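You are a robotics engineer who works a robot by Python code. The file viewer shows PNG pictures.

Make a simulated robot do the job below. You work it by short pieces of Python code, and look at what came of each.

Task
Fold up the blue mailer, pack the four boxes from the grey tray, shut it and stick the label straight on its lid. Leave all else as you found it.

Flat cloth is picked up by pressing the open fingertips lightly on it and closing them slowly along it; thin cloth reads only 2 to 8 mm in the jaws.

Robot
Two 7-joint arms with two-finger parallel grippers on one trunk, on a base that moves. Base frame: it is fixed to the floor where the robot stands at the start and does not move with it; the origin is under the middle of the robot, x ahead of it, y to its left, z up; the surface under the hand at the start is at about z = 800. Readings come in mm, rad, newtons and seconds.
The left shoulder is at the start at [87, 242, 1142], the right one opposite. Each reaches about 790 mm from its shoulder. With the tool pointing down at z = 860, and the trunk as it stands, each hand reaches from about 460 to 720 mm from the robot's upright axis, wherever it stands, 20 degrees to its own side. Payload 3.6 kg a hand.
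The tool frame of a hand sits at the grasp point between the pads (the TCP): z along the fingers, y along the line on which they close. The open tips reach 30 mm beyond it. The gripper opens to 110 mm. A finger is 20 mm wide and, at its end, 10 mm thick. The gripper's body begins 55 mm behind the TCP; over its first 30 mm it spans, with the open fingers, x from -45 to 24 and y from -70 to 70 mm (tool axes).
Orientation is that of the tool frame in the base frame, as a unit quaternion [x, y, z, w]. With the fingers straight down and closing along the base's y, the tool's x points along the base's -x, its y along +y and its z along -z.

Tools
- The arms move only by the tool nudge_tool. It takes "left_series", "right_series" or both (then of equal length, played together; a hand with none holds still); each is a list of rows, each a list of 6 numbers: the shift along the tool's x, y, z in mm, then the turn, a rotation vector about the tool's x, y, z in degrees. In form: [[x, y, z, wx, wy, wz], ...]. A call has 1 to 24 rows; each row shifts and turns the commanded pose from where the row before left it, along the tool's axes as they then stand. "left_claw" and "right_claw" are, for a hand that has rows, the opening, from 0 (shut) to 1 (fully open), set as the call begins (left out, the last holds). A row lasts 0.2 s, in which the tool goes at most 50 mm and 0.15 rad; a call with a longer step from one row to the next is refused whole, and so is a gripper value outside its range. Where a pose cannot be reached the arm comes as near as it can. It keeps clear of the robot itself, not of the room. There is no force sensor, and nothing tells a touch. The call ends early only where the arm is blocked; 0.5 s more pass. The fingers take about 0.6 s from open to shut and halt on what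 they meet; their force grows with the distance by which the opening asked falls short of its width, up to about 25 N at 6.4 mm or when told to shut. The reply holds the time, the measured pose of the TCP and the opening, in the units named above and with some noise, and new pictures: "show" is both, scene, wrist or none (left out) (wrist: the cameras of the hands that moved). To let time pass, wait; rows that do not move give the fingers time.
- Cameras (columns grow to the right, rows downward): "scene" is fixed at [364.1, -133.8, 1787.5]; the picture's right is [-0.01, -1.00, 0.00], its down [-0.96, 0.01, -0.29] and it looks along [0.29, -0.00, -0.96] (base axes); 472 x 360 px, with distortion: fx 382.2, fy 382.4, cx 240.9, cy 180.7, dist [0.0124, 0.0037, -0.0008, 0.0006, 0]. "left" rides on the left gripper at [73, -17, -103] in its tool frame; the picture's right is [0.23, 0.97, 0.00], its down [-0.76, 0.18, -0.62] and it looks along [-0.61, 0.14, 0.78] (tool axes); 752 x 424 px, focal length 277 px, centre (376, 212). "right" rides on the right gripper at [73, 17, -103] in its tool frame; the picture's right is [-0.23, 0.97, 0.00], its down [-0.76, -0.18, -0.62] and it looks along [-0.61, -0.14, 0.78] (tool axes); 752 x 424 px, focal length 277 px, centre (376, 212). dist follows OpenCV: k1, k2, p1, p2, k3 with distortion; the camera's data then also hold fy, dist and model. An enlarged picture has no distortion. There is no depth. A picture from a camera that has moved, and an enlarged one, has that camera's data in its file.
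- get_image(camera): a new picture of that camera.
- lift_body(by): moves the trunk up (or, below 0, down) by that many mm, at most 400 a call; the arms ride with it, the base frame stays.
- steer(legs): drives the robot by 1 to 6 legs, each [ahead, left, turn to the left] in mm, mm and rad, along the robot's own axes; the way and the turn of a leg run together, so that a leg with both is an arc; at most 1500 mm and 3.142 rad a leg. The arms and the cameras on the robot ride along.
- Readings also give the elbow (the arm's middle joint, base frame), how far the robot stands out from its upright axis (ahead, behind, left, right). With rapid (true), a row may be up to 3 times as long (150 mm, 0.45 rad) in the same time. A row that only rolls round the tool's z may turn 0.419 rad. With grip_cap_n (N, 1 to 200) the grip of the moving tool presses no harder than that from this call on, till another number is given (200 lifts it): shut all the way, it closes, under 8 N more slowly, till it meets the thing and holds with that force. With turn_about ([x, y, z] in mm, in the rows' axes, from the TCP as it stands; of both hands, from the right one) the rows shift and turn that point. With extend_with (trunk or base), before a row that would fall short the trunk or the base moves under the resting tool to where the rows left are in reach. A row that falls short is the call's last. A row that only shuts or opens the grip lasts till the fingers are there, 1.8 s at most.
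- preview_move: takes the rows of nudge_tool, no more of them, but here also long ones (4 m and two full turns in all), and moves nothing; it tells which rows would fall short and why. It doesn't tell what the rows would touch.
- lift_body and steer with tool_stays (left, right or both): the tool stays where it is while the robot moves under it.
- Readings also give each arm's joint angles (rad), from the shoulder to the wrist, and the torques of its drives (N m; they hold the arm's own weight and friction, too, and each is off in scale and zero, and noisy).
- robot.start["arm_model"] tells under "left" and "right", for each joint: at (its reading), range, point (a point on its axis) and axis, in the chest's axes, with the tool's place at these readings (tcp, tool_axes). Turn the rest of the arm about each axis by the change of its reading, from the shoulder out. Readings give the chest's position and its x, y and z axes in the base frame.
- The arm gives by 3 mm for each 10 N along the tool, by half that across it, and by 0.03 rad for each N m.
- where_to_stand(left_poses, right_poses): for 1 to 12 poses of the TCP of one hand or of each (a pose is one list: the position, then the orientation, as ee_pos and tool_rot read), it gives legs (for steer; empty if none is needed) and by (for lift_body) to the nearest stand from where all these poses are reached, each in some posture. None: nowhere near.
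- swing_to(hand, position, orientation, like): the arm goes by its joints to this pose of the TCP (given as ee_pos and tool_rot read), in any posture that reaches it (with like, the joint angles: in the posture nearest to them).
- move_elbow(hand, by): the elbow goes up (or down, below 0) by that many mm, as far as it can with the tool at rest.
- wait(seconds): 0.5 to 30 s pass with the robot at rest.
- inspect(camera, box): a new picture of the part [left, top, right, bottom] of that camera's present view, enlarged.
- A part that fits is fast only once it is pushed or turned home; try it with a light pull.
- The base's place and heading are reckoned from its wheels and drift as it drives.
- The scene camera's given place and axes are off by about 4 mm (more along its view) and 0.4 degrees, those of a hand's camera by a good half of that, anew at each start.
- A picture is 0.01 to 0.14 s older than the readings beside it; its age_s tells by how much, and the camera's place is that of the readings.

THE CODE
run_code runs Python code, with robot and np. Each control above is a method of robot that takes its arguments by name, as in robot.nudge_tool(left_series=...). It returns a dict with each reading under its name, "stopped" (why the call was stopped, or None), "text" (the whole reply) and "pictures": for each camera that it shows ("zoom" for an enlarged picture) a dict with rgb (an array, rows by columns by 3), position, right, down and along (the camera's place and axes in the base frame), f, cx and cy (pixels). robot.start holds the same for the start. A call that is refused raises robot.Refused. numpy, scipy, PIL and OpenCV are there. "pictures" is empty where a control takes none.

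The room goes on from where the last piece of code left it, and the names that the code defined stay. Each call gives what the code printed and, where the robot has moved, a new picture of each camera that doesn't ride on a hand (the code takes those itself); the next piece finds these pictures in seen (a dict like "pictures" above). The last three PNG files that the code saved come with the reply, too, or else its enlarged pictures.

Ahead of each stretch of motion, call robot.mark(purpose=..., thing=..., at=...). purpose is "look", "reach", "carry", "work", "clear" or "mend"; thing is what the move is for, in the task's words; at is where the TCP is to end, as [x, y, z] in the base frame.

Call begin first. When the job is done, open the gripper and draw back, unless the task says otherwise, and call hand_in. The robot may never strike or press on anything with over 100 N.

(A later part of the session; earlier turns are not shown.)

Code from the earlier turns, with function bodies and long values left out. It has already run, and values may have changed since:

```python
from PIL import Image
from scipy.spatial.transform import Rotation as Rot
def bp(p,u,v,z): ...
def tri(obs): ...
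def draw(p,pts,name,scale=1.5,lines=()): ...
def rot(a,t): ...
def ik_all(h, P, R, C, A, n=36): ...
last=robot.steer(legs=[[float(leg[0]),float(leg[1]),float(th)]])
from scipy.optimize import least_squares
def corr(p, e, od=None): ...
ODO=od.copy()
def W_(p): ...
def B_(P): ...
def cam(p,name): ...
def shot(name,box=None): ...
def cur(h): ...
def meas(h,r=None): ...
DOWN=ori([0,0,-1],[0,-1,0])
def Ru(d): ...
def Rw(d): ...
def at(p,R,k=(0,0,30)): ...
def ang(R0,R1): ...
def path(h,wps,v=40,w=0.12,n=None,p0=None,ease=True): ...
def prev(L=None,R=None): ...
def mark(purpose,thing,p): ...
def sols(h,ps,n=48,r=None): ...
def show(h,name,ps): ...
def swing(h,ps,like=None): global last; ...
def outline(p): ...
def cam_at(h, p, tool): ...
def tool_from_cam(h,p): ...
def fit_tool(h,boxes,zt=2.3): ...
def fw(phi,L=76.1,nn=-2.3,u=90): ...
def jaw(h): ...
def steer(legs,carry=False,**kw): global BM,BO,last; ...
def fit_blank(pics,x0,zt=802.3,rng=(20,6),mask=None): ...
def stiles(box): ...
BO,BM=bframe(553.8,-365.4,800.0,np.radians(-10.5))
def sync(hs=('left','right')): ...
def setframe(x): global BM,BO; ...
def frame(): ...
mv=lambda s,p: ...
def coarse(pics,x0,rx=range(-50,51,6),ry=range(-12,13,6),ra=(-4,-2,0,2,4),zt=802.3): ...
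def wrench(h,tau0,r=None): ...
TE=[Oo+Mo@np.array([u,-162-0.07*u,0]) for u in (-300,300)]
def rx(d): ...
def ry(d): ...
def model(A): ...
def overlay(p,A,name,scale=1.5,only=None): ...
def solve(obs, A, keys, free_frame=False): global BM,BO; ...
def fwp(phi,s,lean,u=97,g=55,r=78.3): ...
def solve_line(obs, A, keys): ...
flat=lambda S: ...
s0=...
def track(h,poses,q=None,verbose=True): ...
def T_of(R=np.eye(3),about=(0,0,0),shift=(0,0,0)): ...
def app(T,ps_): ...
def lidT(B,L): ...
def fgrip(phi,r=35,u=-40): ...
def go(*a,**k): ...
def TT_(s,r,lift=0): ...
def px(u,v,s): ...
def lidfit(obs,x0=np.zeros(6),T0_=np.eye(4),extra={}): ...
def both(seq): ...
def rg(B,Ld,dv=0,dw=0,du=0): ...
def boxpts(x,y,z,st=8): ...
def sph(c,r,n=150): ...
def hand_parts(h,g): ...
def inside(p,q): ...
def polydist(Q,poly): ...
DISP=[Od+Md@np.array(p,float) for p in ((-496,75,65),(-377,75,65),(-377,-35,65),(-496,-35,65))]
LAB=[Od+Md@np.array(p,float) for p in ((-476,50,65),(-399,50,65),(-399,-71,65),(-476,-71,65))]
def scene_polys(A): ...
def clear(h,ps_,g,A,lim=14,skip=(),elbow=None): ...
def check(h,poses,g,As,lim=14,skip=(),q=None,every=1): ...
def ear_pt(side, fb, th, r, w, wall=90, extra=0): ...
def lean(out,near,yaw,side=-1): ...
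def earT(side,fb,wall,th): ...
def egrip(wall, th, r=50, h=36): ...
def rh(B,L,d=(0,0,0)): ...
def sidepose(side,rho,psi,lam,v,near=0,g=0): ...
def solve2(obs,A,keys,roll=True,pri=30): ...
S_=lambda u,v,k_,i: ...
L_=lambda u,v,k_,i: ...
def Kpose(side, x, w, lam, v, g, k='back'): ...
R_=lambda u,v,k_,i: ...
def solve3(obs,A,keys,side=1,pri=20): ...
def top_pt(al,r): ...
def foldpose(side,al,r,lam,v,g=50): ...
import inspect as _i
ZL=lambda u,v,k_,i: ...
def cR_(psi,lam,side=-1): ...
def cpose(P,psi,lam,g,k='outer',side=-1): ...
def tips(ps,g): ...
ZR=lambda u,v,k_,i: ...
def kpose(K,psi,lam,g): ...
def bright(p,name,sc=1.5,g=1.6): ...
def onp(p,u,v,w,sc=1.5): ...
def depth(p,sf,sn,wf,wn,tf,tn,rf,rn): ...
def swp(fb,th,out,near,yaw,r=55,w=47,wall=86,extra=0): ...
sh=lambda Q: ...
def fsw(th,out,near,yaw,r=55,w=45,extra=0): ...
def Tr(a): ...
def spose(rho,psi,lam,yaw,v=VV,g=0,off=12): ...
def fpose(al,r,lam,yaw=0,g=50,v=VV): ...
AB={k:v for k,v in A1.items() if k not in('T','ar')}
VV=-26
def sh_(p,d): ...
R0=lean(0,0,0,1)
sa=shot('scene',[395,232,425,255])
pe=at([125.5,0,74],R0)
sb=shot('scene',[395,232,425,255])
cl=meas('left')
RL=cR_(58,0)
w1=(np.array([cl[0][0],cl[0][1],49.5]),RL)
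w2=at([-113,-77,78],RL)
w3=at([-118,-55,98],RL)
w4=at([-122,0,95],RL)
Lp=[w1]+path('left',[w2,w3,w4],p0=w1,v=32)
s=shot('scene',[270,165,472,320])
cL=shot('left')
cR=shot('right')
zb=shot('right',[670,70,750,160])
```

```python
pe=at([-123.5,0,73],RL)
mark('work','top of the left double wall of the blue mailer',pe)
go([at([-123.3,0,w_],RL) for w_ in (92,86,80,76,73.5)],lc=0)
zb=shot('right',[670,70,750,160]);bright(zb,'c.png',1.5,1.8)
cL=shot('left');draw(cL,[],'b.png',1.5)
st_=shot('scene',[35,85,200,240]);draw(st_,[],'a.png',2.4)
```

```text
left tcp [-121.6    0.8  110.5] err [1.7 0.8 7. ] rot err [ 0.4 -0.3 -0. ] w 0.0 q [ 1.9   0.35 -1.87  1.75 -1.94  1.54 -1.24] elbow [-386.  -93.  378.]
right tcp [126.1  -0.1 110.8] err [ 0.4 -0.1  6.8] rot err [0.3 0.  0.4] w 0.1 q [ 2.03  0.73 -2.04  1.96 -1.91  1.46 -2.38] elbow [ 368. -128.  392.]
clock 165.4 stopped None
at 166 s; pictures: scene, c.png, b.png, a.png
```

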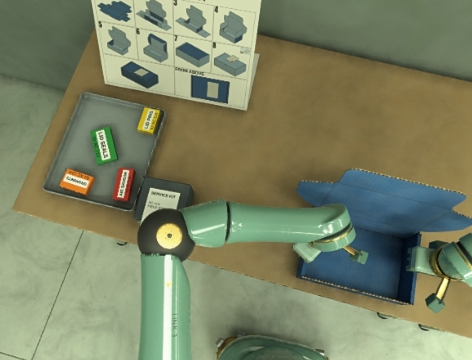

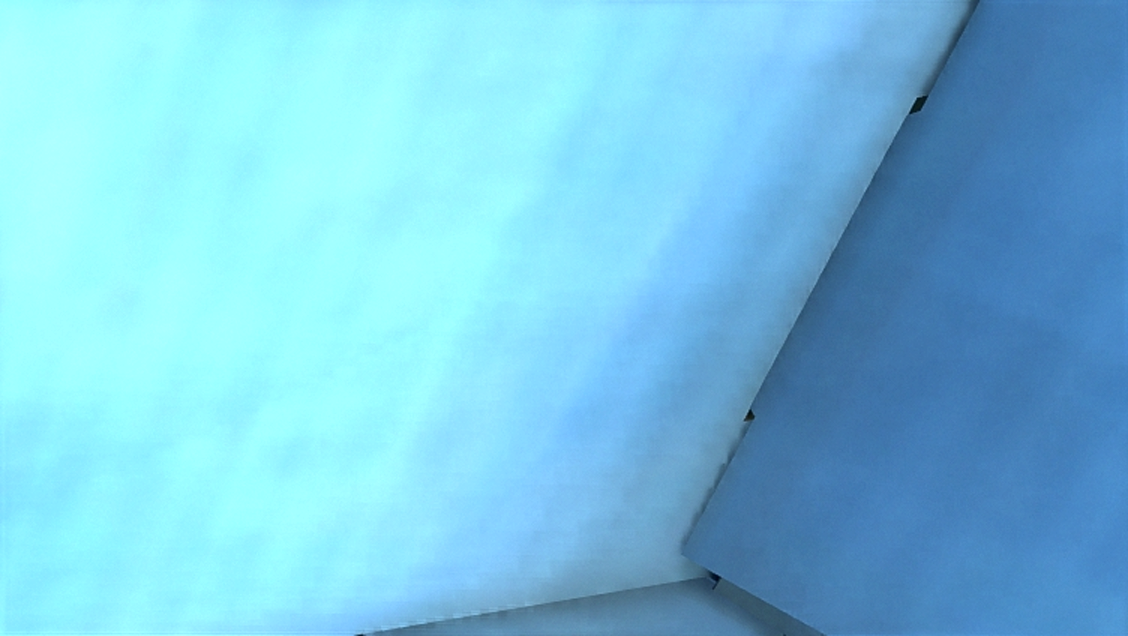

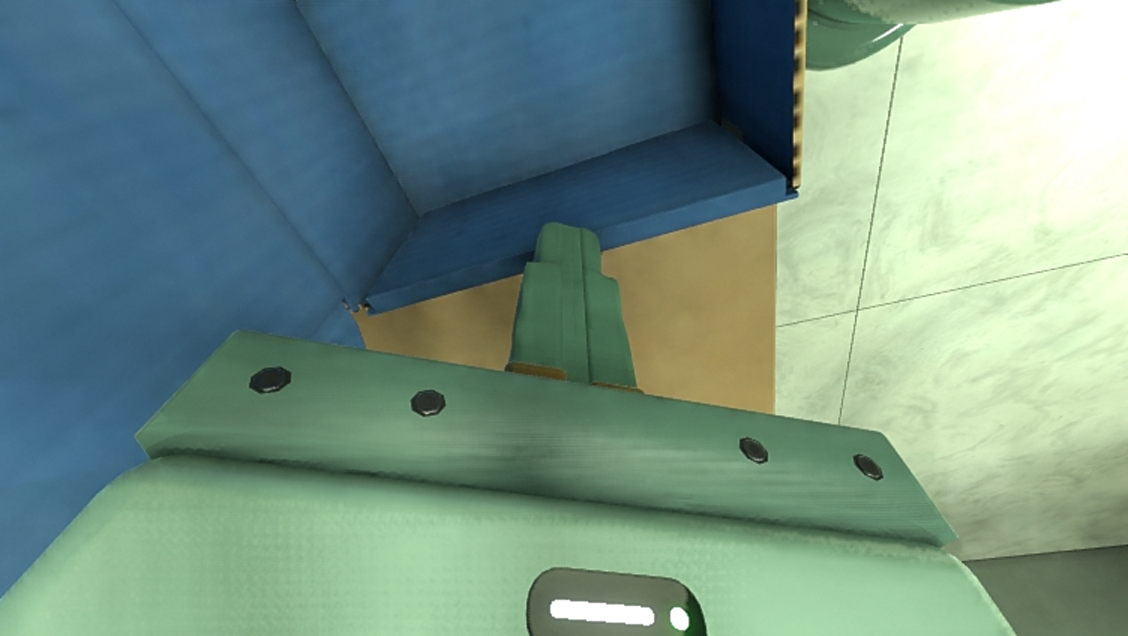

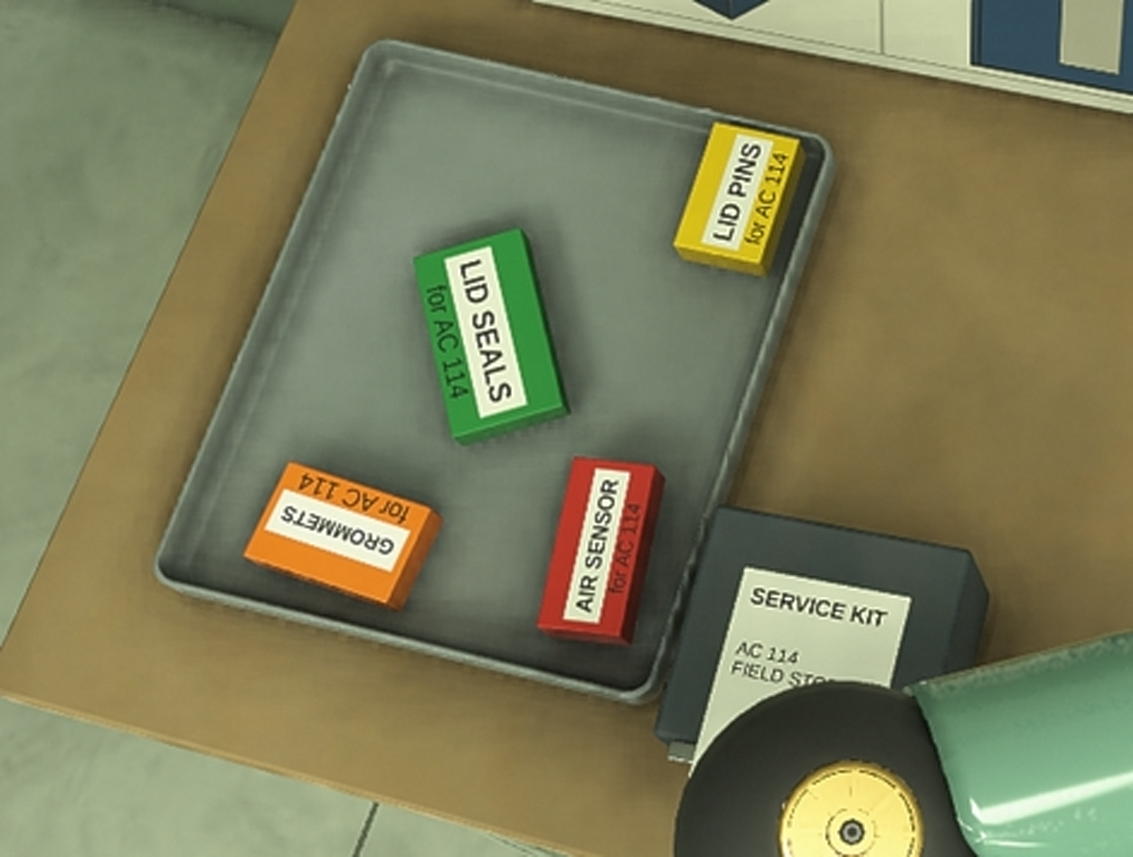

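```python
ZB={}
for nm,b in {'green':[80,122,126,168],'yellow':[129,100,171,142],'red':[103,163,145,205],'orange':[56,160,98,202]}.items():
    ZB[nm]=shot('scene',b);print(nm,ZB[nm]['rgb'].shape)
ims=[draw(ZB[k],[],None,2) for k in ZB]
h=min(i.shape[0] for i in ims);
Image.fromarray(np.hstack([i[:h] for i in ims[:2]])).save('a.png');Image.fromarray(np.hstack([i[:h] for i in ims[2:]])).save('b.png')
print([i.shape for i in ims]);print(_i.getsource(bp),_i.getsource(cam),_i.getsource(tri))
print(np.round(DISP),np.round(LAB),np.round(TE))
```

```text
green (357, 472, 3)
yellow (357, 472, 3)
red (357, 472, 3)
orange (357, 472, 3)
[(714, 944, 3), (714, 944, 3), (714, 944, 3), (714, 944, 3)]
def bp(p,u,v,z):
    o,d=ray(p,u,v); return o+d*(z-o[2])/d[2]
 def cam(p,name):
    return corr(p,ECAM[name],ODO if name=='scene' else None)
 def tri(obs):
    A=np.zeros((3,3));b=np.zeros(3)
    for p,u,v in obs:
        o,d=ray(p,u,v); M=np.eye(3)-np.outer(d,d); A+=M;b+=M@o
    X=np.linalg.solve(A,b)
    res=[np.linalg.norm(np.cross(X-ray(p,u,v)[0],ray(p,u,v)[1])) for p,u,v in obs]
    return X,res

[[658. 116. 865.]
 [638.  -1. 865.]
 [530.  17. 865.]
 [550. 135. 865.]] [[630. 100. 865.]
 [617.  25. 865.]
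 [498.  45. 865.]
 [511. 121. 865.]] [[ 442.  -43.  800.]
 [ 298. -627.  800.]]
at 166 s; pictures: a.png, b.png
```

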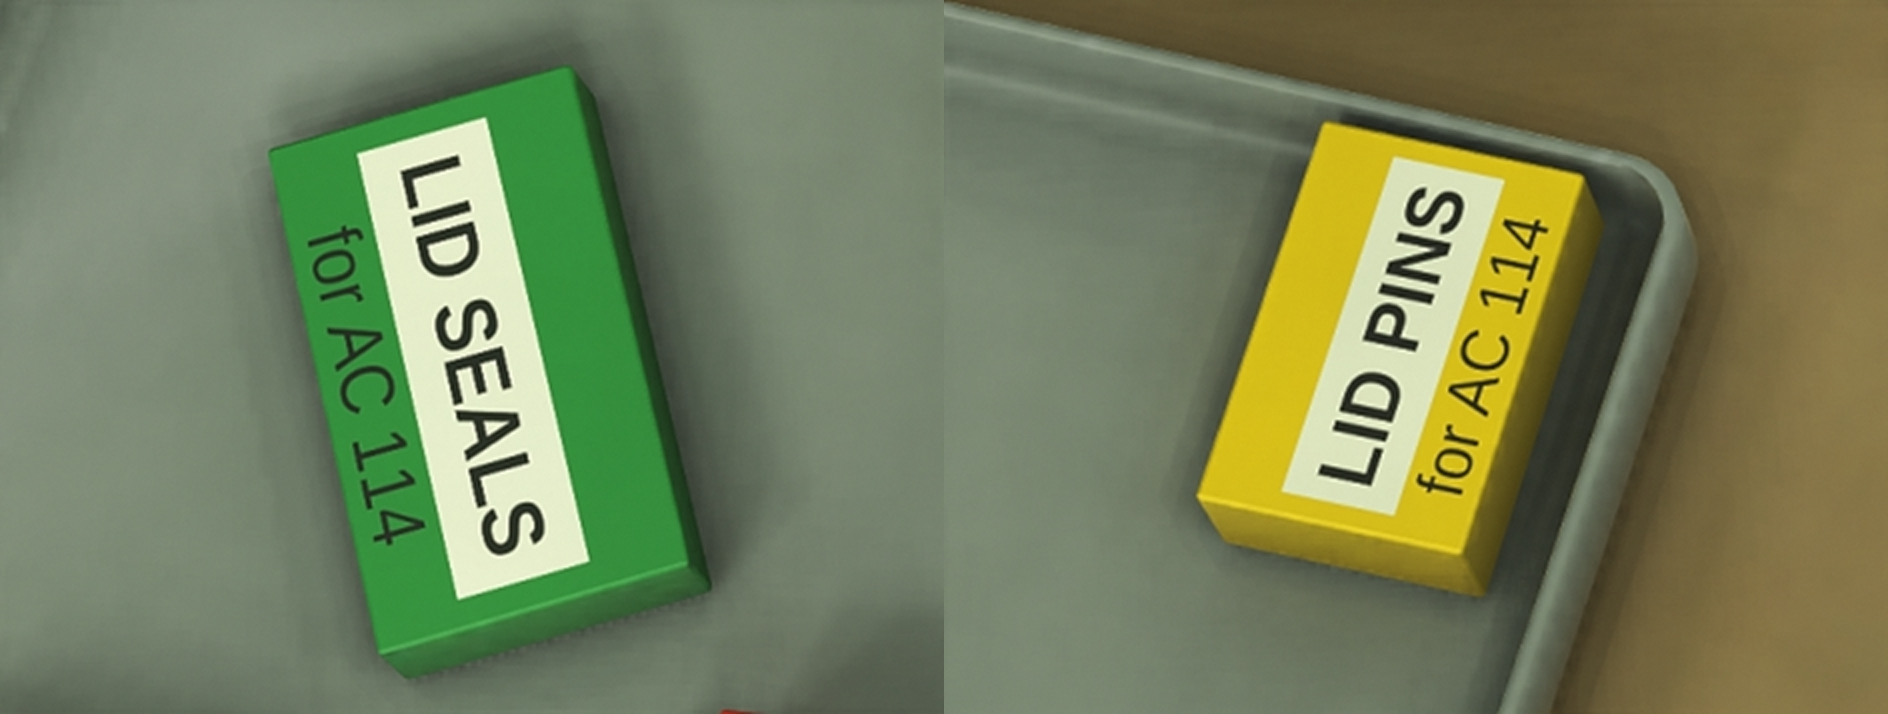

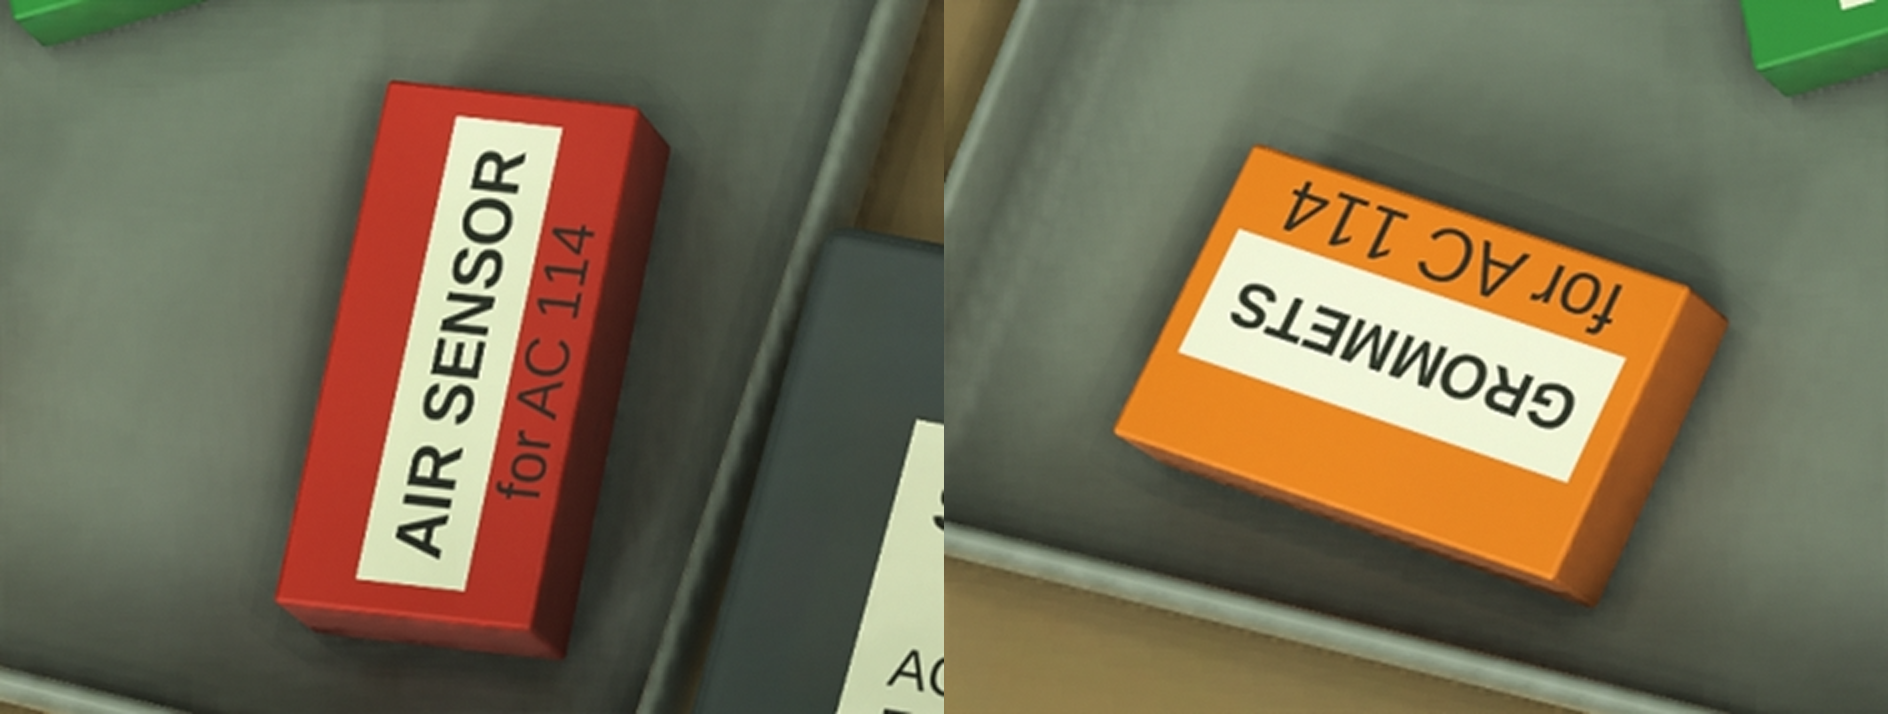

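```python
PT={'green':([(269,150),(573,66),(689,563),(379,654)],{1:(597,99),2:(712,588),3:(406,679)},0),
'yellow':([(1324,121),(1584,175),(1461,554),(1196,496)],{1:(1605,222),2:(1483,598),3:(1224,542)},944),
'red':([(390,80),(638,107),(531,627),(275,600)],{1:(671,146),2:(565,659),3:(314,631)},0),
'orange':([(1255,145),(1689,286),(1555,578),(1114,431)],{1:(1729,320),2:(1594,607)},944)}
BX={}
ZF=803.
for nm,(top,bot,ox) in PT.items():
    p=ZB[nm];T=[px(u-ox,v,2) for u,v in top];Bo={k:px(u-ox,v,2) for k,(u,v) in bot.items()}
    def corners(x):
        c,s_=np.cos(x[2]),np.sin(x[2]);return [np.array([x[0]+c*a*x[3]/2-s_*b*x[4]/2,x[1]+s_*a*x[3]/2+c*b*x[4]/2]) for a,b in ((1,1),(1,-1),(-1,-1),(-1,1))]
    def f(x):
        C=corners(x);return np.concatenate([bp(p,*T[i],ZF+x[5])[:2]-C[i] for i in range(4)]+[bp(p,*Bo[i],ZF)[:2]-C[i] for i in Bo])
    c0=np.mean([bp(p,*t,830) for t in T],0);r=least_squares(f,[c0[0],c0[1],0,60,40,25]);BX[nm]=r.x
    print(nm,r.x[:2].round(1),'ang',np.degrees(r.x[2]).round(1),'size',r.x[3:].round(1),'res',np.abs(r.fun).max().round(2))
TRAY=np.array([bp(st_,*px(u,v,2.4),820) for u,v in ((372,36),(841,137),(650,706),(150,583))]);print(TRAY.round())
print('board',[bp(st_,*px(u,v,2.4),802).round() for u,v in ((532,3),(1133,113))])
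print('disp',[bp(st_,*px(u,v,2.4),865).round() for u,v in ((717,505),(972,549),(656,738))])
print('table left edge',[bp(st_,*px(u,v,2.4),800).round() for u,v in ((298,0),(0,650),(0,693),(560,850))])
print(last['text'])
```

```text
green [762.6 247.1] ang 17.6 size [99.3 54.8 13.4] res 0.32
yellow [836.6 128. ] ang -12.9 size [69.8 44.7 17.2] res 0.22
red [650.5 180.9] ang -6.5 size [84.6 39.7 19.2] res 0.19
orange [657.9 306.3] ang -18.3 size [49.5 74.7 16.8] res 0.23
[[925. 323. 820.]
 [867.  78. 820.]
 [573. 150. 820.]
 [632. 392. 820.]]
board [array([955., 249., 802.]), array([891., -69., 802.])]
disp [array([657., 114., 865.]), array([636.,  -3., 865.]), array([549., 133., 865.])]
table left edge [array([958., 374., 800.]), array([605., 470., 800.]), array([584., 466., 800.]), array([509., 192., 800.])]
clock: 165.4
left_ee_pos: [490.2, -292.6, 910.5]
left_tool_rot: [-0.381, 0.925, -0.004, 0.001]
left_gripper_width: 0.0
left_joint angles: [1.902, 0.351, -1.869, 1.747, -1.939, 1.545, -1.244]
left_joint torques: [10.62, -0.69, 0.73, -1.24, -0.31, -0.46, -0.15]
left_elbow: [459.3, -13.8, 1178.1]
right_ee_pos: [432.7, -533.5, 910.8]
right_tool_rot: [0.112, 0.994, 0.0, 0.003]
right_gripper_width: 0.1
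right_joint angles: [2.026, 0.731, -2.037, 1.955, -1.913, 1.461, -2.377]
right_joint torques: [7.08, -2.06, 1.53, -0.2, -0.07, -0.12, 0.0]
right_elbow: [252.5, -740.1, 1191.6]
left joints allow a turn about the tool's z of: [1.745, -4.712]
trunk travel left (down, up): [-258.0, 505.0]
robot x, y, heading: [15.6, -249.6, -0.203]
stands out: [533.0, 301.0, 388.0, 503.0]
chest position: [79.0, -263.2, 1144.9]
chest axes: [[0.9621, -0.1985, -0.1871], [0.2021, 0.9794, -0.0003], [0.1833, -0.0376, 0.9823]]
at 166 s; pictures: none, as the robot has not moved
```

```python
AB.update({'Sr':90,'tr':90,'Ir':90,'ber':90,'fer':90,'F':88,'B':85,'L':-2})
def bang(a): return np.degrees(a-frame()[2])
PICK={k:(B_(np.array([x[0],x[1],800.]))[:2],bang(x[2])) for k,x in BX.items()};print(PICK)
PLACE={'green':(-68,0),'red':(-4,22),'yellow':(56,28),'orange':(58,-41)}
def gpose(p,yaw,pitch,w=7,flip=False): return at([p[0],p[1],w],Rw(yaw)@Ru(pitch)@(Rw(180) if flip else np.eye(3))@DOWN)
print(gpose((0,0),0,20)[1].round(2))
ch=np.array(last['chest position']);ax=np.array(last['chest axes']).T;rb_=np.array(last['robot x, y, heading'])
print('robot in box frame',B_(np.array([rb_[0],rb_[1],800])))
def stand_m(du,dv,dth,ps_,h='left'):
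    Rz=rot([0,0,1],np.radians(dth));o=np.array([rb_[0],rb_[1],0]);c=Rz@(ch-o)+o+BM@np.array([du,dv,0])
    S=[t for t in ik_all(h,W_(ps_[0]),BM@ps_[1],c,Rz@ax,48) if t[0][5]>0 and t[2][2]>1000 and t[0][1]<1.57 and t[0][0]>0.5]
    return max(S,key=lambda t:t[1]) if S else None
for du,dv,dth in [(0,0,0),(-100,40,0),(-200,0,0),(-200,40,0),(-250,40,0),(-300,40,0),(-150,30,15)]:
    txt=f'{du},{dv},{dth}: '
    for k in PICK:
        for pit in (0,15,30):
            t=stand_m(du,dv,dth,gpose(PICK[k][0],PICK[k][1],pit));t2=stand_m(du,dv,dth,gpose(PLACE[k],0,pit))
            txt+=f" {k[0]}{pit}:"+('--' if t is None else f'{t[1]:.2f}')+'/'+('--' if t2 is None else f'{t2[1]:.2f}')
    print(txt)
```

```text
{'green': (array([-709.2947,  142.6556]), np.float64(30.799209607848546)), 'yellow': (array([-610.2557,  241.8633]), np.float64(0.27281050023589914)), 'red': (array([-619.2243,   48.6322]), np.float64(6.7463838152420355)), 'orange': (array([-742.9177,   27.1376]), np.float64(-5.086982716998213))}
[[ 0.   -1.    0.  ]
 [-0.94  0.    0.34]
 [-0.34  0.   -0.94]]
robot in box frame [ -54.9075 -471.026     0.    ]
0,0,0:  g0:--/0.59 g15:--/0.52 g30:0.66/0.31 y0:--/0.14 y15:--/0.22 y30:--/0.20 r0:0.59/0.37 r15:0.50/0.39 r30:0.47/0.31 o0:--/0.23 o15:0.56/0.23 o30:0.84/0.15
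-100,40,0:  g0:0.45/0.32 g15:0.45/0.31 g30:0.54/0.20 y0:--/-- y15:0.56/-- y30:0.34/-- r0:0.28/0.06 r15:0.25/0.11 r30:0.40/0.09 o0:0.55/-- o15:0.56/-- o30:0.55/--
-200,0,0:  g0:0.55/-- g15:0.44/-- g30:0.48/-- y0:--/-- y15:0.29/-- y30:0.21/-- r0:0.20/-- r15:0.48/-- r30:0.26/-- o0:0.35/-- o15:0.33/-- o30:0.34/--
-200,40,0:  g0:0.35/-- g15:0.52/-- g30:0.38/-0.16 y0:--/-- y15:0.25/-- y30:0.37/-- r0:0.29/-- r15:0.49/-- r30:0.14/-- o0:0.32/-- o15:0.32/-- o30:0.35/--
-250,40,0:  g0:0.31/-- g15:0.61/-- g30:0.34/-- y0:--/-- y15:0.13/-- y30:0.50/-- r0:0.42/-- r15:0.47/-- r30:0.08/-- o0:0.21/-- o15:0.22/-- o30:0.26/--
-300,40,0:  g0:0.45/-- g15:0.60/-- g30:0.33/-- y0:--/-- y15:0.16/-- y30:0.57/-- r0:0.53/-- r15:0.46/-- r30:0.05/-- o0:0.12/-- o15:0.27/-- o30:0.31/--
-150,30,15:  g0:--/-- g15:0.38/-- g30:0.62/-- y0:--/-- y15:--/-- y30:0.27/-- r0:0.09/-- r15:0.34/-- r30:0.42/-- o0:0.47/-- o15:0.37/-- o30:0.25/--
at 166 s; pictures: none, as the robot has not moved
```

```python
s=shot('scene',[100,220,472,360]);draw(s,[],'a.png',3)
def plist(ps_): return [float(x) for x in W_(ps_[0])]+[float(x) for x in Rot.from_matrix(BM@ps_[1]).as_quat()]
for pit in (15,25):
    P=[plist(gpose(PICK[k][0],PICK[k][1],p_)) for k,p_ in (('yellow',pit),('green',pit),('red',0),('orange',10))]+[plist(gpose(PLACE[k],0,p_)) for k,p_ in (('yellow',pit),('green',pit),('red',0),('orange',10))]
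    r=robot.where_to_stand(left_poses=P);print(pit,r['text'])
for du,dv in [(0,30),(0,50),(-40,30),(-40,50),(0,70),(-40,70)]:
    txt=f'{du},{dv}: '
    for k in PICK:
        for pit in ((15,25,35) if k in('yellow','green') else (0,15)):
            t=stand_m(du,dv,0,gpose(PICK[k][0],PICK[k][1],pit));t2=stand_m(du,dv,0,gpose(PLACE[k],0,pit))
            txt+=f" {k[0]}{pit}:"+('--' if t is None else f'{t[1]:.2f}')+'/'+('--' if t2 is None else f'{t2[1]:.2f}')
    print(txt)
```

```text
15 legs: [[150.0, 75.0, 0.0], [0.0, 0.0, -0.262]]
by: 0.0
25 legs: [[75.0, 75.0, 0.0], [0.0, 0.0, -0.262]]
by: -100.0
0,30:  g15:--/0.50 g25:0.72/0.34 g35:0.60/0.18 y15:--/0.24 y25:--/0.21 y35:0.55/0.12 r0:0.51/0.41 r15:0.48/0.40 o0:0.22/0.25 o15:0.80/0.23
0,50:  g15:0.53/0.50 g25:0.67/0.33 g35:0.57/0.20 y15:--/0.25 y25:0.42/0.21 y35:0.60/0.12 r0:0.51/0.42 r15:0.48/0.41 o0:0.58/0.25 o15:0.87/0.22
-40,30:  g15:0.67/0.45 g25:0.55/0.36 g35:0.55/0.23 y15:--/0.10 y25:0.48/0.11 y35:0.51/0.06 r0:0.43/0.27 r15:0.38/0.30 o0:0.79/0.11 o15:0.73/0.12
-40,50:  g15:0.66/0.43 g25:0.52/0.32 g35:0.60/0.20 y15:--/0.12 y25:0.57/0.09 y35:0.46/0.05 r0:0.41/0.29 r15:0.38/0.29 o0:0.76/0.12 o15:0.71/0.10
0,70:  g15:0.74/0.48 g25:0.62/0.34 g35:0.55/0.18 y15:--/0.24 y25:0.64/0.20 y35:0.55/0.11 r0:0.50/0.44 r15:0.47/0.40 o0:0.75/0.25 o15:0.84/0.21
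-40,70:  g15:0.60/0.43 g25:0.50/0.30 g35:0.56/0.17 y15:0.59/0.12 y25:0.48/0.09 y35:0.43/0.03 r0:0.40/0.31 r15:0.38/0.29 o0:0.73/0.12 o15:0.71/0.09
at 166 s; pictures: scene, a.png
```

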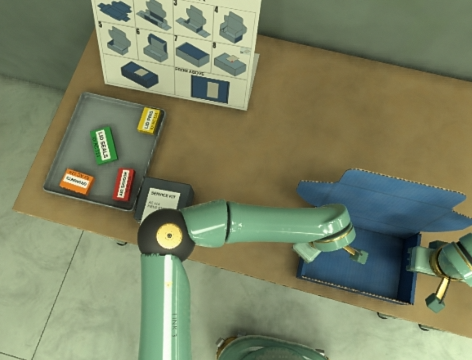

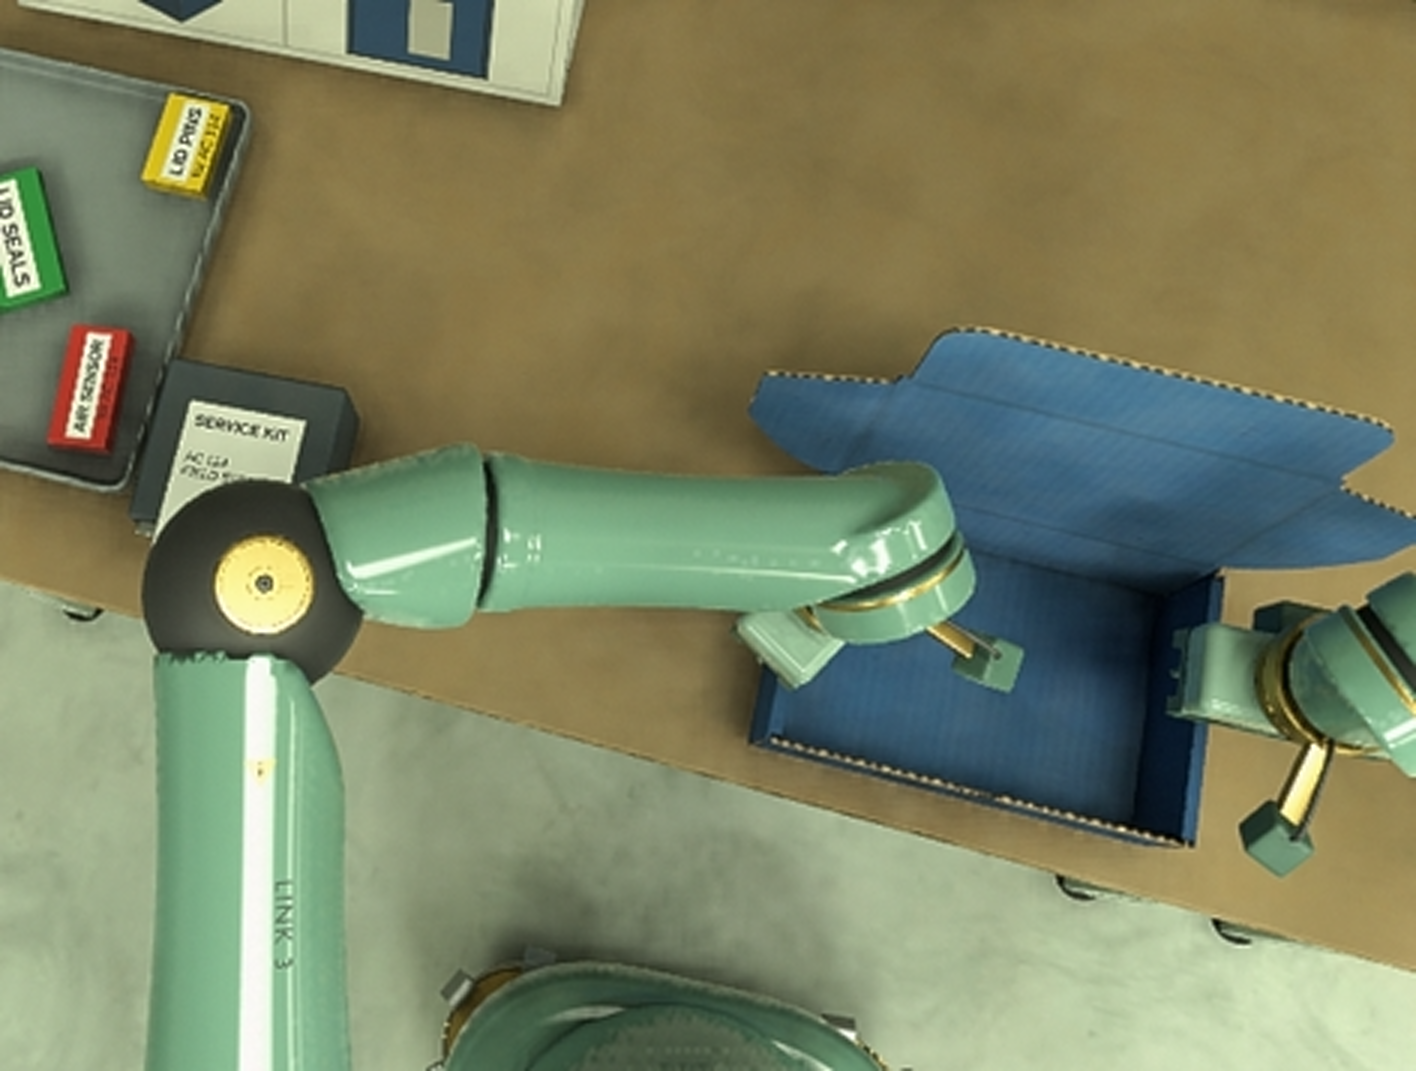

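```python
for nm,(u,v),zs in (('base front',(620,963),(100,200,300)),('wheel r',(838,1018),(60,120)),('wheel l',(540,950),(60,120)),('loop1',(1075,898),(0,60,400,700)),('loop2',(1232,942),(0,60,400,700)),('loop3',(80,620),(0,60,400,700)),('edge',(700,775),(800,))):
    print(nm,[B_(bp(s,*px(u,v,3),z)).round().tolist() for z in zs])
z=shot('scene',[370,305,440,345]);draw(z,[],'a.png',2)
for pit in (25,30):
    r=robot.where_to_stand(left_poses=[plist(gpose(PICK['yellow'][0],0,pit))]);print(pit,r['text'])
```

```text
base front [[-134.0, -280.0, -700.0], [-141.0, -273.0, -600.0], [-148.0, -266.0, -500.0]]
wheel r [[112.0, -283.0, -740.0], [99.0, -279.0, -680.0]]
wheel l [[-220.0, -290.0, -740.0], [-221.0, -286.0, -680.0]]
loop1 [[368.0, -99.0, -800.0], [348.0, -101.0, -740.0], [230.0, -113.0, -400.0], [126.0, -123.0, -100.0]]
loop2 [[549.0, -105.0, -800.0], [522.0, -107.0, -740.0], [370.0, -117.0, -400.0], [236.0, -127.0, -100.0]]
loop3 [[-850.0, -58.0, -800.0], [-830.0, -62.0, -740.0], [-716.0, -81.0, -400.0], [-615.0, -99.0, -100.0]]
edge [[-156.0, -107.0, 0.0]]
25 legs: [[150.0, 75.0, 0.0]]
by: 0.0
30 legs: [[75.0, 75.0, 0.0]]
by: -100.0
at 166 s; pictures: scene, a.png
```

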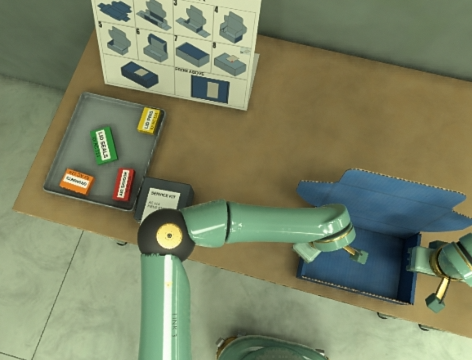

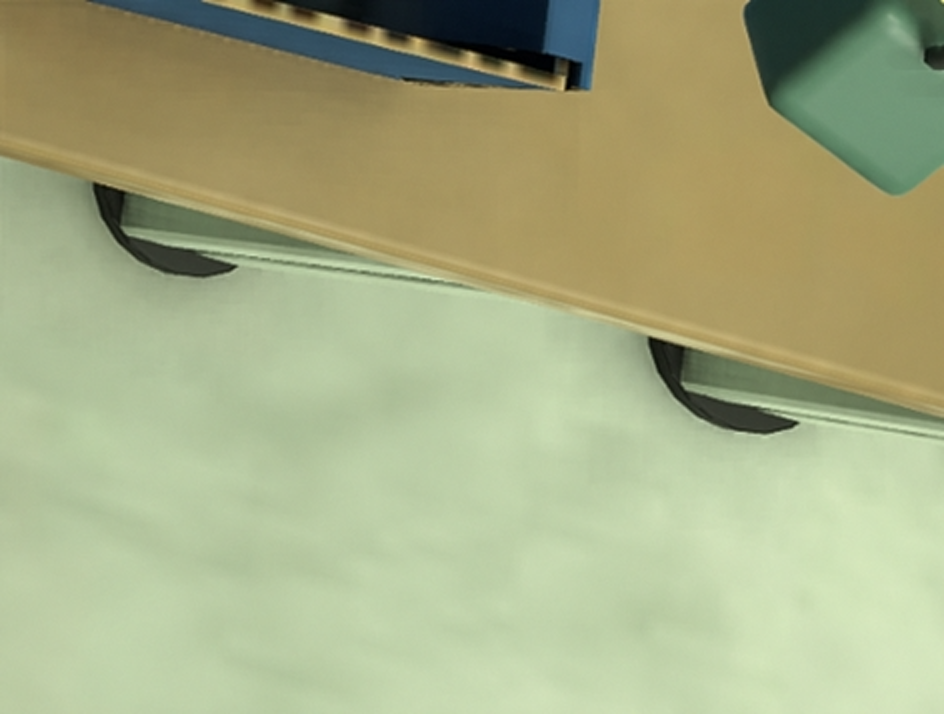

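```python
DR=np.array([-20.,75,0])
hov=gpose(PICK['orange'][0],PICK['orange'][1],0,105);hov0=sh_(hov,-DR)
RP=lean(42,0,-90,1);park=at([300,-35,185],RP)
Lp=path('left',[at([-128,-3,112],cR_(55,0)),at([-260,-20,135],cR_(42,0)),hov0],v=46,w=0.13)
Rp=path('right',[at([130,-2,112],lean(2,0,-4,1)),at([220,-20,160],lean(22,0,-48,1)),park],v=40,w=0.135)
print(len(Lp),len(Rp));prev(Lp,Rp)
check('left',Lp,60,AB,lim=20,every=3);check('right',Rp,35,AB,lim=20,every=3)
```

```text
15 15
preview: left hand would fall short: row 11, 12, 13, 14, 15 (row 11: joint 3, 7 at its end (1 is at the shoulder); short by 38.0 mm and 0.07 rad; another posture of the arm reaches the last pose; with extend_with the robot looks for a place from which the rows are in reach)
0 [-125.   -2.  100.] q [ 2.   0.4 -1.9  1.8 -1.9  1.6 -1.3] m 0.69 
3 [-245.  -19.  135.] q [ 2.1  0.7 -1.9  2.  -1.9  1.6 -1.7] m 0.53 
6 [-381.  -30.  134.] q [ 2.1  1.1 -2.   2.  -2.   1.7 -2.3] m 0.5 
9 [-517.  -40.  130.] q [ 2.6  1.3 -2.5  1.8 -1.9  1.6 -3. ] m 0.02 
12 [-654.  -47.  116.] q [ 2.1  0.2  2.   1.4 -1.7 -1.4 -1. ] m 0.53 
14 [-723.  -48.  105.] q [ 2.1  0.4  2.1  1.1 -1.7 -1.4 -1. ] m 0.51 
0 [127.  -1.  96.] q [ 2.   0.8 -2.   2.  -1.9  1.5 -2.4] m 0.55 f+/tr:19 f+/Ir:19
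3 [156.  -9. 138.] q [ 2.   1.  -1.8  2.  -1.9  1.6 -2.3] m 0.53 
6 [204. -18. 155.] q [ 1.9  1.2 -1.7  2.  -1.8  1.6 -2.1] m 0.53 
9 [244. -25. 169.] q [ 2.   1.3 -1.8  1.9 -1.6  1.6 -2. ] m 0.6 
12 [282. -32. 181.] q [ 2.1  1.4 -1.9  1.8 -1.4  1.6 -1.9] m 0.62 
14 [300. -35. 185.] q [ 2.6  1.5 -2.4  1.7 -1.3  1.6 -1.9] m 0.14
at 166 s; pictures: scene
```

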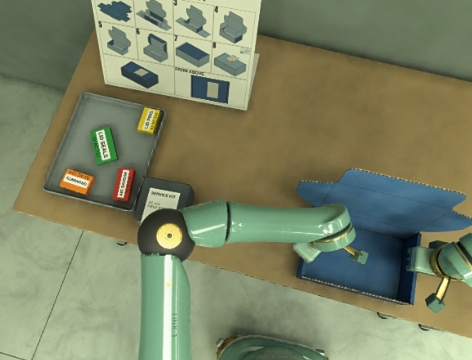

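```python
PLACE={'green':(-68,0),'red':(-5,5),'yellow':(51,25),'orange':(58,-41)}
PIT={'orange':0,'yellow':20,'red':10,'green':10}
for k in PICK:
    a=gpose(PICK[k][0],PICK[k][1],PIT[k],8,True);b=gpose(PLACE[k],0,PIT[k],8,True)
    t=stand_m(-20,75,0,a);t2=stand_m(-20,75,0,b)
    print(k,None if t is None else (t[0].round(1),round(t[1],2)),None if t2 is None else (t2[0].round(1),round(t2[1],2)),clear('left',b,{'orange':83,'yellow':53,'red':48,'green':63}[k],AB,12,skip=('base','table')))
hov=gpose(PICK['orange'][0],PICK['orange'][1],0,105,True);hov0=sh_(hov,-DR)
Lp=path('left',[at([-130,-4,112],cR_(63,0)),at([-260,-35,135],cR_(88,0)),at([-480,-48,130],cR_(132,0)),hov0],v=46,w=0.14)
print(len(Lp),len(Rp));prev(Lp,Rp)
check('left',Lp,60,AB,lim=25,every=2)
```

```text
green (array([ 1.3,  0.3,  1.1,  0.8,  1.8,  1.8, -1. ]), np.float64(0.73)) (array([ 1.7,  0.1, -1.9,  1.9, -2.3,  1.5,  1.4]), np.float64(0.52)) ['f-/fel:10', 'f-/bel:10', 'f-/tl:7', 'f-/Il:7', 'body/fel:11', 'body/Sl:7', 'body/tl:7', 'body/Il:7']
yellow (array([ 1.4,  0.9, -1.3,  0.8, -2. ,  1.2, -0.5]), np.float64(0.72)) (array([ 1.6, -0.2, -1.8,  1.5, -2.7,  1.8,  1.3]), np.float64(0.19)) ['body/tr:8', 'body/Ir:8']
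red (array([ 1.3,  1.4, -1.4,  1.6, -2.1,  1.3, -0.1]), np.float64(0.81)) (array([ 1.6, -0. , -1.8,  1.7, -2.5,  1.7,  1.2]), np.float64(0.36)) ['cam/L:8']
orange (array([ 1.4,  1.3, -1.4,  1. , -2. ,  1.6, -0.9]), np.float64(0.89)) (array([ 1.4, -0.2, -1.6,  1.5, -2.5,  1.9,  1.1]), np.float64(0.19)) ['f+/fer:10', 'f+/tr:7', 'f+/Ir:7']
16 15
preview: every row is in reach
0 [-126.   -2.  100.] q [ 2.   0.4 -1.9  1.8 -1.9  1.6 -1.2] m 0.69 f+/fel:25 f+/Sl:19 f+/tl:19 f+/Il:21 f-/bel:23 f-/Sl:21 f-/tl:19 f-/Il:19
2 [-186.  -21.  130.] q [ 2.1  0.6 -1.9  1.9 -1.9  1.6 -1. ] m 0.57 
4 [-279.  -37.  135.] q [ 2.1  0.9 -1.9  2.1 -1.9  1.7 -0.9] m 0.44 
6 [-357.  -43.  134.] q [ 2.1  1.1 -1.9  2.1 -2.   1.8 -0.9] m 0.43 
8 [-436.  -47.  132.] q [ 2.   1.3 -1.8  2.  -2.1  1.9 -0.9] m 0.5 
10 [-519.  -48.  128.] q [ 1.8  1.4 -1.6  1.8 -2.2  1.9 -0.9] m 0.67 
12 [-607.  -48.  120.] q [ 1.5  1.5 -1.3  1.6 -2.2  2.  -1. ] m 0.63 
14 [-699.  -48.  108.] q [ 1.5  1.4 -1.4  1.2 -2.2  1.9 -1. ] m 0.64 
15 [-723.  -48.  105.] q [ 1.5  1.4 -1.3  1.1 -2.3  1.9 -1. ] m 0.61
at 166 s; pictures: scene
```

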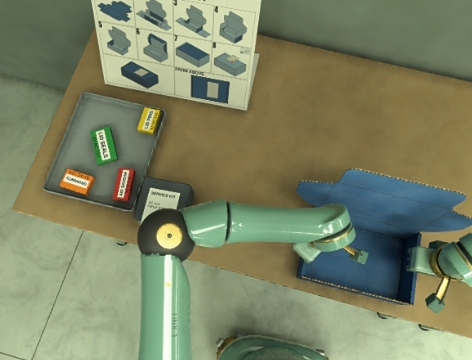

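```python
mark('reach','orange box in the grey tray',hov)
go(Lp,Rp)
s0=shot('scene',[270,165,472,320]);overlay(s0,AB,'a.png',2.4)
steer([[75.5,18,0]])
s=shot('scene',[270,165,472,320]);cL=shot('left');cR=shot('right')
def boxpoly(k):
    x=BX[k];c,s_=np.cos(x[2]),np.sin(x[2]);C=[[x[0]+c*a*x[3]/2-s_*b*x[4]/2,x[1]+s_*a*x[3]/2+c*b*x[4]/2,ZF+x[5]] for a,b in ((1,1),(1,-1),(-1,-1),(-1,1),(1,1))]
    return np.array(C)
draw(cL,[],'b.png',1.5,[boxpoly(k) for k in BX]);overlay(cR,AB,'c.png',1.5)
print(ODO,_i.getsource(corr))
```

```text
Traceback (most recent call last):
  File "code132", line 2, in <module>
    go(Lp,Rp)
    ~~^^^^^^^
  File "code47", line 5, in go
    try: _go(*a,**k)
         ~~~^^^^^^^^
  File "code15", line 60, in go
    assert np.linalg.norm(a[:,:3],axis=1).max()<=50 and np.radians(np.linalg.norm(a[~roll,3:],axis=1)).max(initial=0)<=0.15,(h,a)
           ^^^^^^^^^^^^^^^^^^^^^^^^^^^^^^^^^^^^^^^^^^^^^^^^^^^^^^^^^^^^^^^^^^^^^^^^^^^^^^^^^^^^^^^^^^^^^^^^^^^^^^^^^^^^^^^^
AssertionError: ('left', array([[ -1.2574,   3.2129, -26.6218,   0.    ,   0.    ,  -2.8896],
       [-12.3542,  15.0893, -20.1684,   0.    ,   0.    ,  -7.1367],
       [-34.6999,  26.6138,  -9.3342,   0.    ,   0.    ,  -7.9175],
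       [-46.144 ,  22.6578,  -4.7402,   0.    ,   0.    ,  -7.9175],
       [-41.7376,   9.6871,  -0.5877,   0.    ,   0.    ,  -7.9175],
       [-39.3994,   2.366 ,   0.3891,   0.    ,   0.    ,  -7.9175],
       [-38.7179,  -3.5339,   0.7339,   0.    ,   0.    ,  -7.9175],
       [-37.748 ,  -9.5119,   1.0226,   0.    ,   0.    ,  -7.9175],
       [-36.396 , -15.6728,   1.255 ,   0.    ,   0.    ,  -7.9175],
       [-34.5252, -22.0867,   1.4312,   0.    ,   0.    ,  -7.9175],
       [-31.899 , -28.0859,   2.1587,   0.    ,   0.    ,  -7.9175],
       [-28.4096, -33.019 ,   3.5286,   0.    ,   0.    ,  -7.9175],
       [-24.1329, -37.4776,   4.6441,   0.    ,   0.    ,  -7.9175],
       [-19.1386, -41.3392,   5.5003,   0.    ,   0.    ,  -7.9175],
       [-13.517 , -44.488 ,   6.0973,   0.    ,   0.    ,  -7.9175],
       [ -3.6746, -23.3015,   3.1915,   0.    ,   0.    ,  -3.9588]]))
at 166 s; pictures: none, as the robot has not moved
```

```python
def fit(h,wps,v=46,w=0.14,p0=None,n=None):
    Q=path(h,wps,v,w,n,p0)
    while True:
        ps_=[p0 or cur(h)]+Q
        if all(np.linalg.norm(b[0]-a[0])<=49.5 and ang(a[1],b[1])<=0.149 for a,b in zip(ps_[:-1],ps_[1:])): return Q
        Q=path(h,wps,v,w,len(Q)+1,p0)
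Lp=fit('left',[at([-130,-4,112],cR_(63,0)),at([-260,-35,135],cR_(88,0)),at([-480,-48,130],cR_(132,0)),hov0]);print(len(Lp))
mark('reach','orange box in the grey tray',hov)
go(Lp,Rp)
s0=shot('scene',[270,165,472,320]);overlay(s0,AB,'a.png',2.4)
steer([[75.5,18,0]])
s=shot('scene',[270,165,472,320]);cL=shot('left');cR=shot('right')
def boxpoly(k):
    x=BX[k];c,s_=np.cos(x[2]),np.sin(x[2]);C=[[x[0]+c*a*x[3]/2-s_*b*x[4]/2,x[1]+s_*a*x[3]/2+c*b*x[4]/2,ZF+x[5]] for a,b in ((1,1),(1,-1),(-1,-1),(-1,1),(1,1))]
    return np.array(C)
draw(cL,[],'b.png',1.5,[boxpoly(k) for k in BX]);overlay(cR,AB,'c.png',1.5)
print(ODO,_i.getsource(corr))
```

```text
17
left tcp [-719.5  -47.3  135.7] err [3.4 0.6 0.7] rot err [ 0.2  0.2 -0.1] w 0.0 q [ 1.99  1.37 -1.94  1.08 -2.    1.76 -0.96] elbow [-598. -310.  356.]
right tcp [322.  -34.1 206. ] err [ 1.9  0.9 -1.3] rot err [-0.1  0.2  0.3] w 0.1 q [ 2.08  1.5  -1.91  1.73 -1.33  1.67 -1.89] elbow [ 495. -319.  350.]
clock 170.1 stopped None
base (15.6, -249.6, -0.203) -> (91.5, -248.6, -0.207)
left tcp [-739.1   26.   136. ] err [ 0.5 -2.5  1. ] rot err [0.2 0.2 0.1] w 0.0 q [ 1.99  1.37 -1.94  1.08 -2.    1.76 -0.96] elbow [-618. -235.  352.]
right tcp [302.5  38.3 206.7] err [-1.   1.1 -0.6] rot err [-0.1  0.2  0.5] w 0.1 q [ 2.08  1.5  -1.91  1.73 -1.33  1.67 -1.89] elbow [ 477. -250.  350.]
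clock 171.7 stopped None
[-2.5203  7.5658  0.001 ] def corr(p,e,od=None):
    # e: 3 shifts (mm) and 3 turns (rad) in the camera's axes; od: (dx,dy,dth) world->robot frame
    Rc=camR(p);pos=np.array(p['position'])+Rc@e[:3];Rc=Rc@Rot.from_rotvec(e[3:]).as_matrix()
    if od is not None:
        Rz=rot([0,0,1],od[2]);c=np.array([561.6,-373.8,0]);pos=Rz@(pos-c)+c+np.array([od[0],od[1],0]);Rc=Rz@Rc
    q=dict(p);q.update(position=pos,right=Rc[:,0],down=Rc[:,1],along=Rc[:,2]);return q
at 172 s; pictures: scene, a.png, b.png, c.png
```

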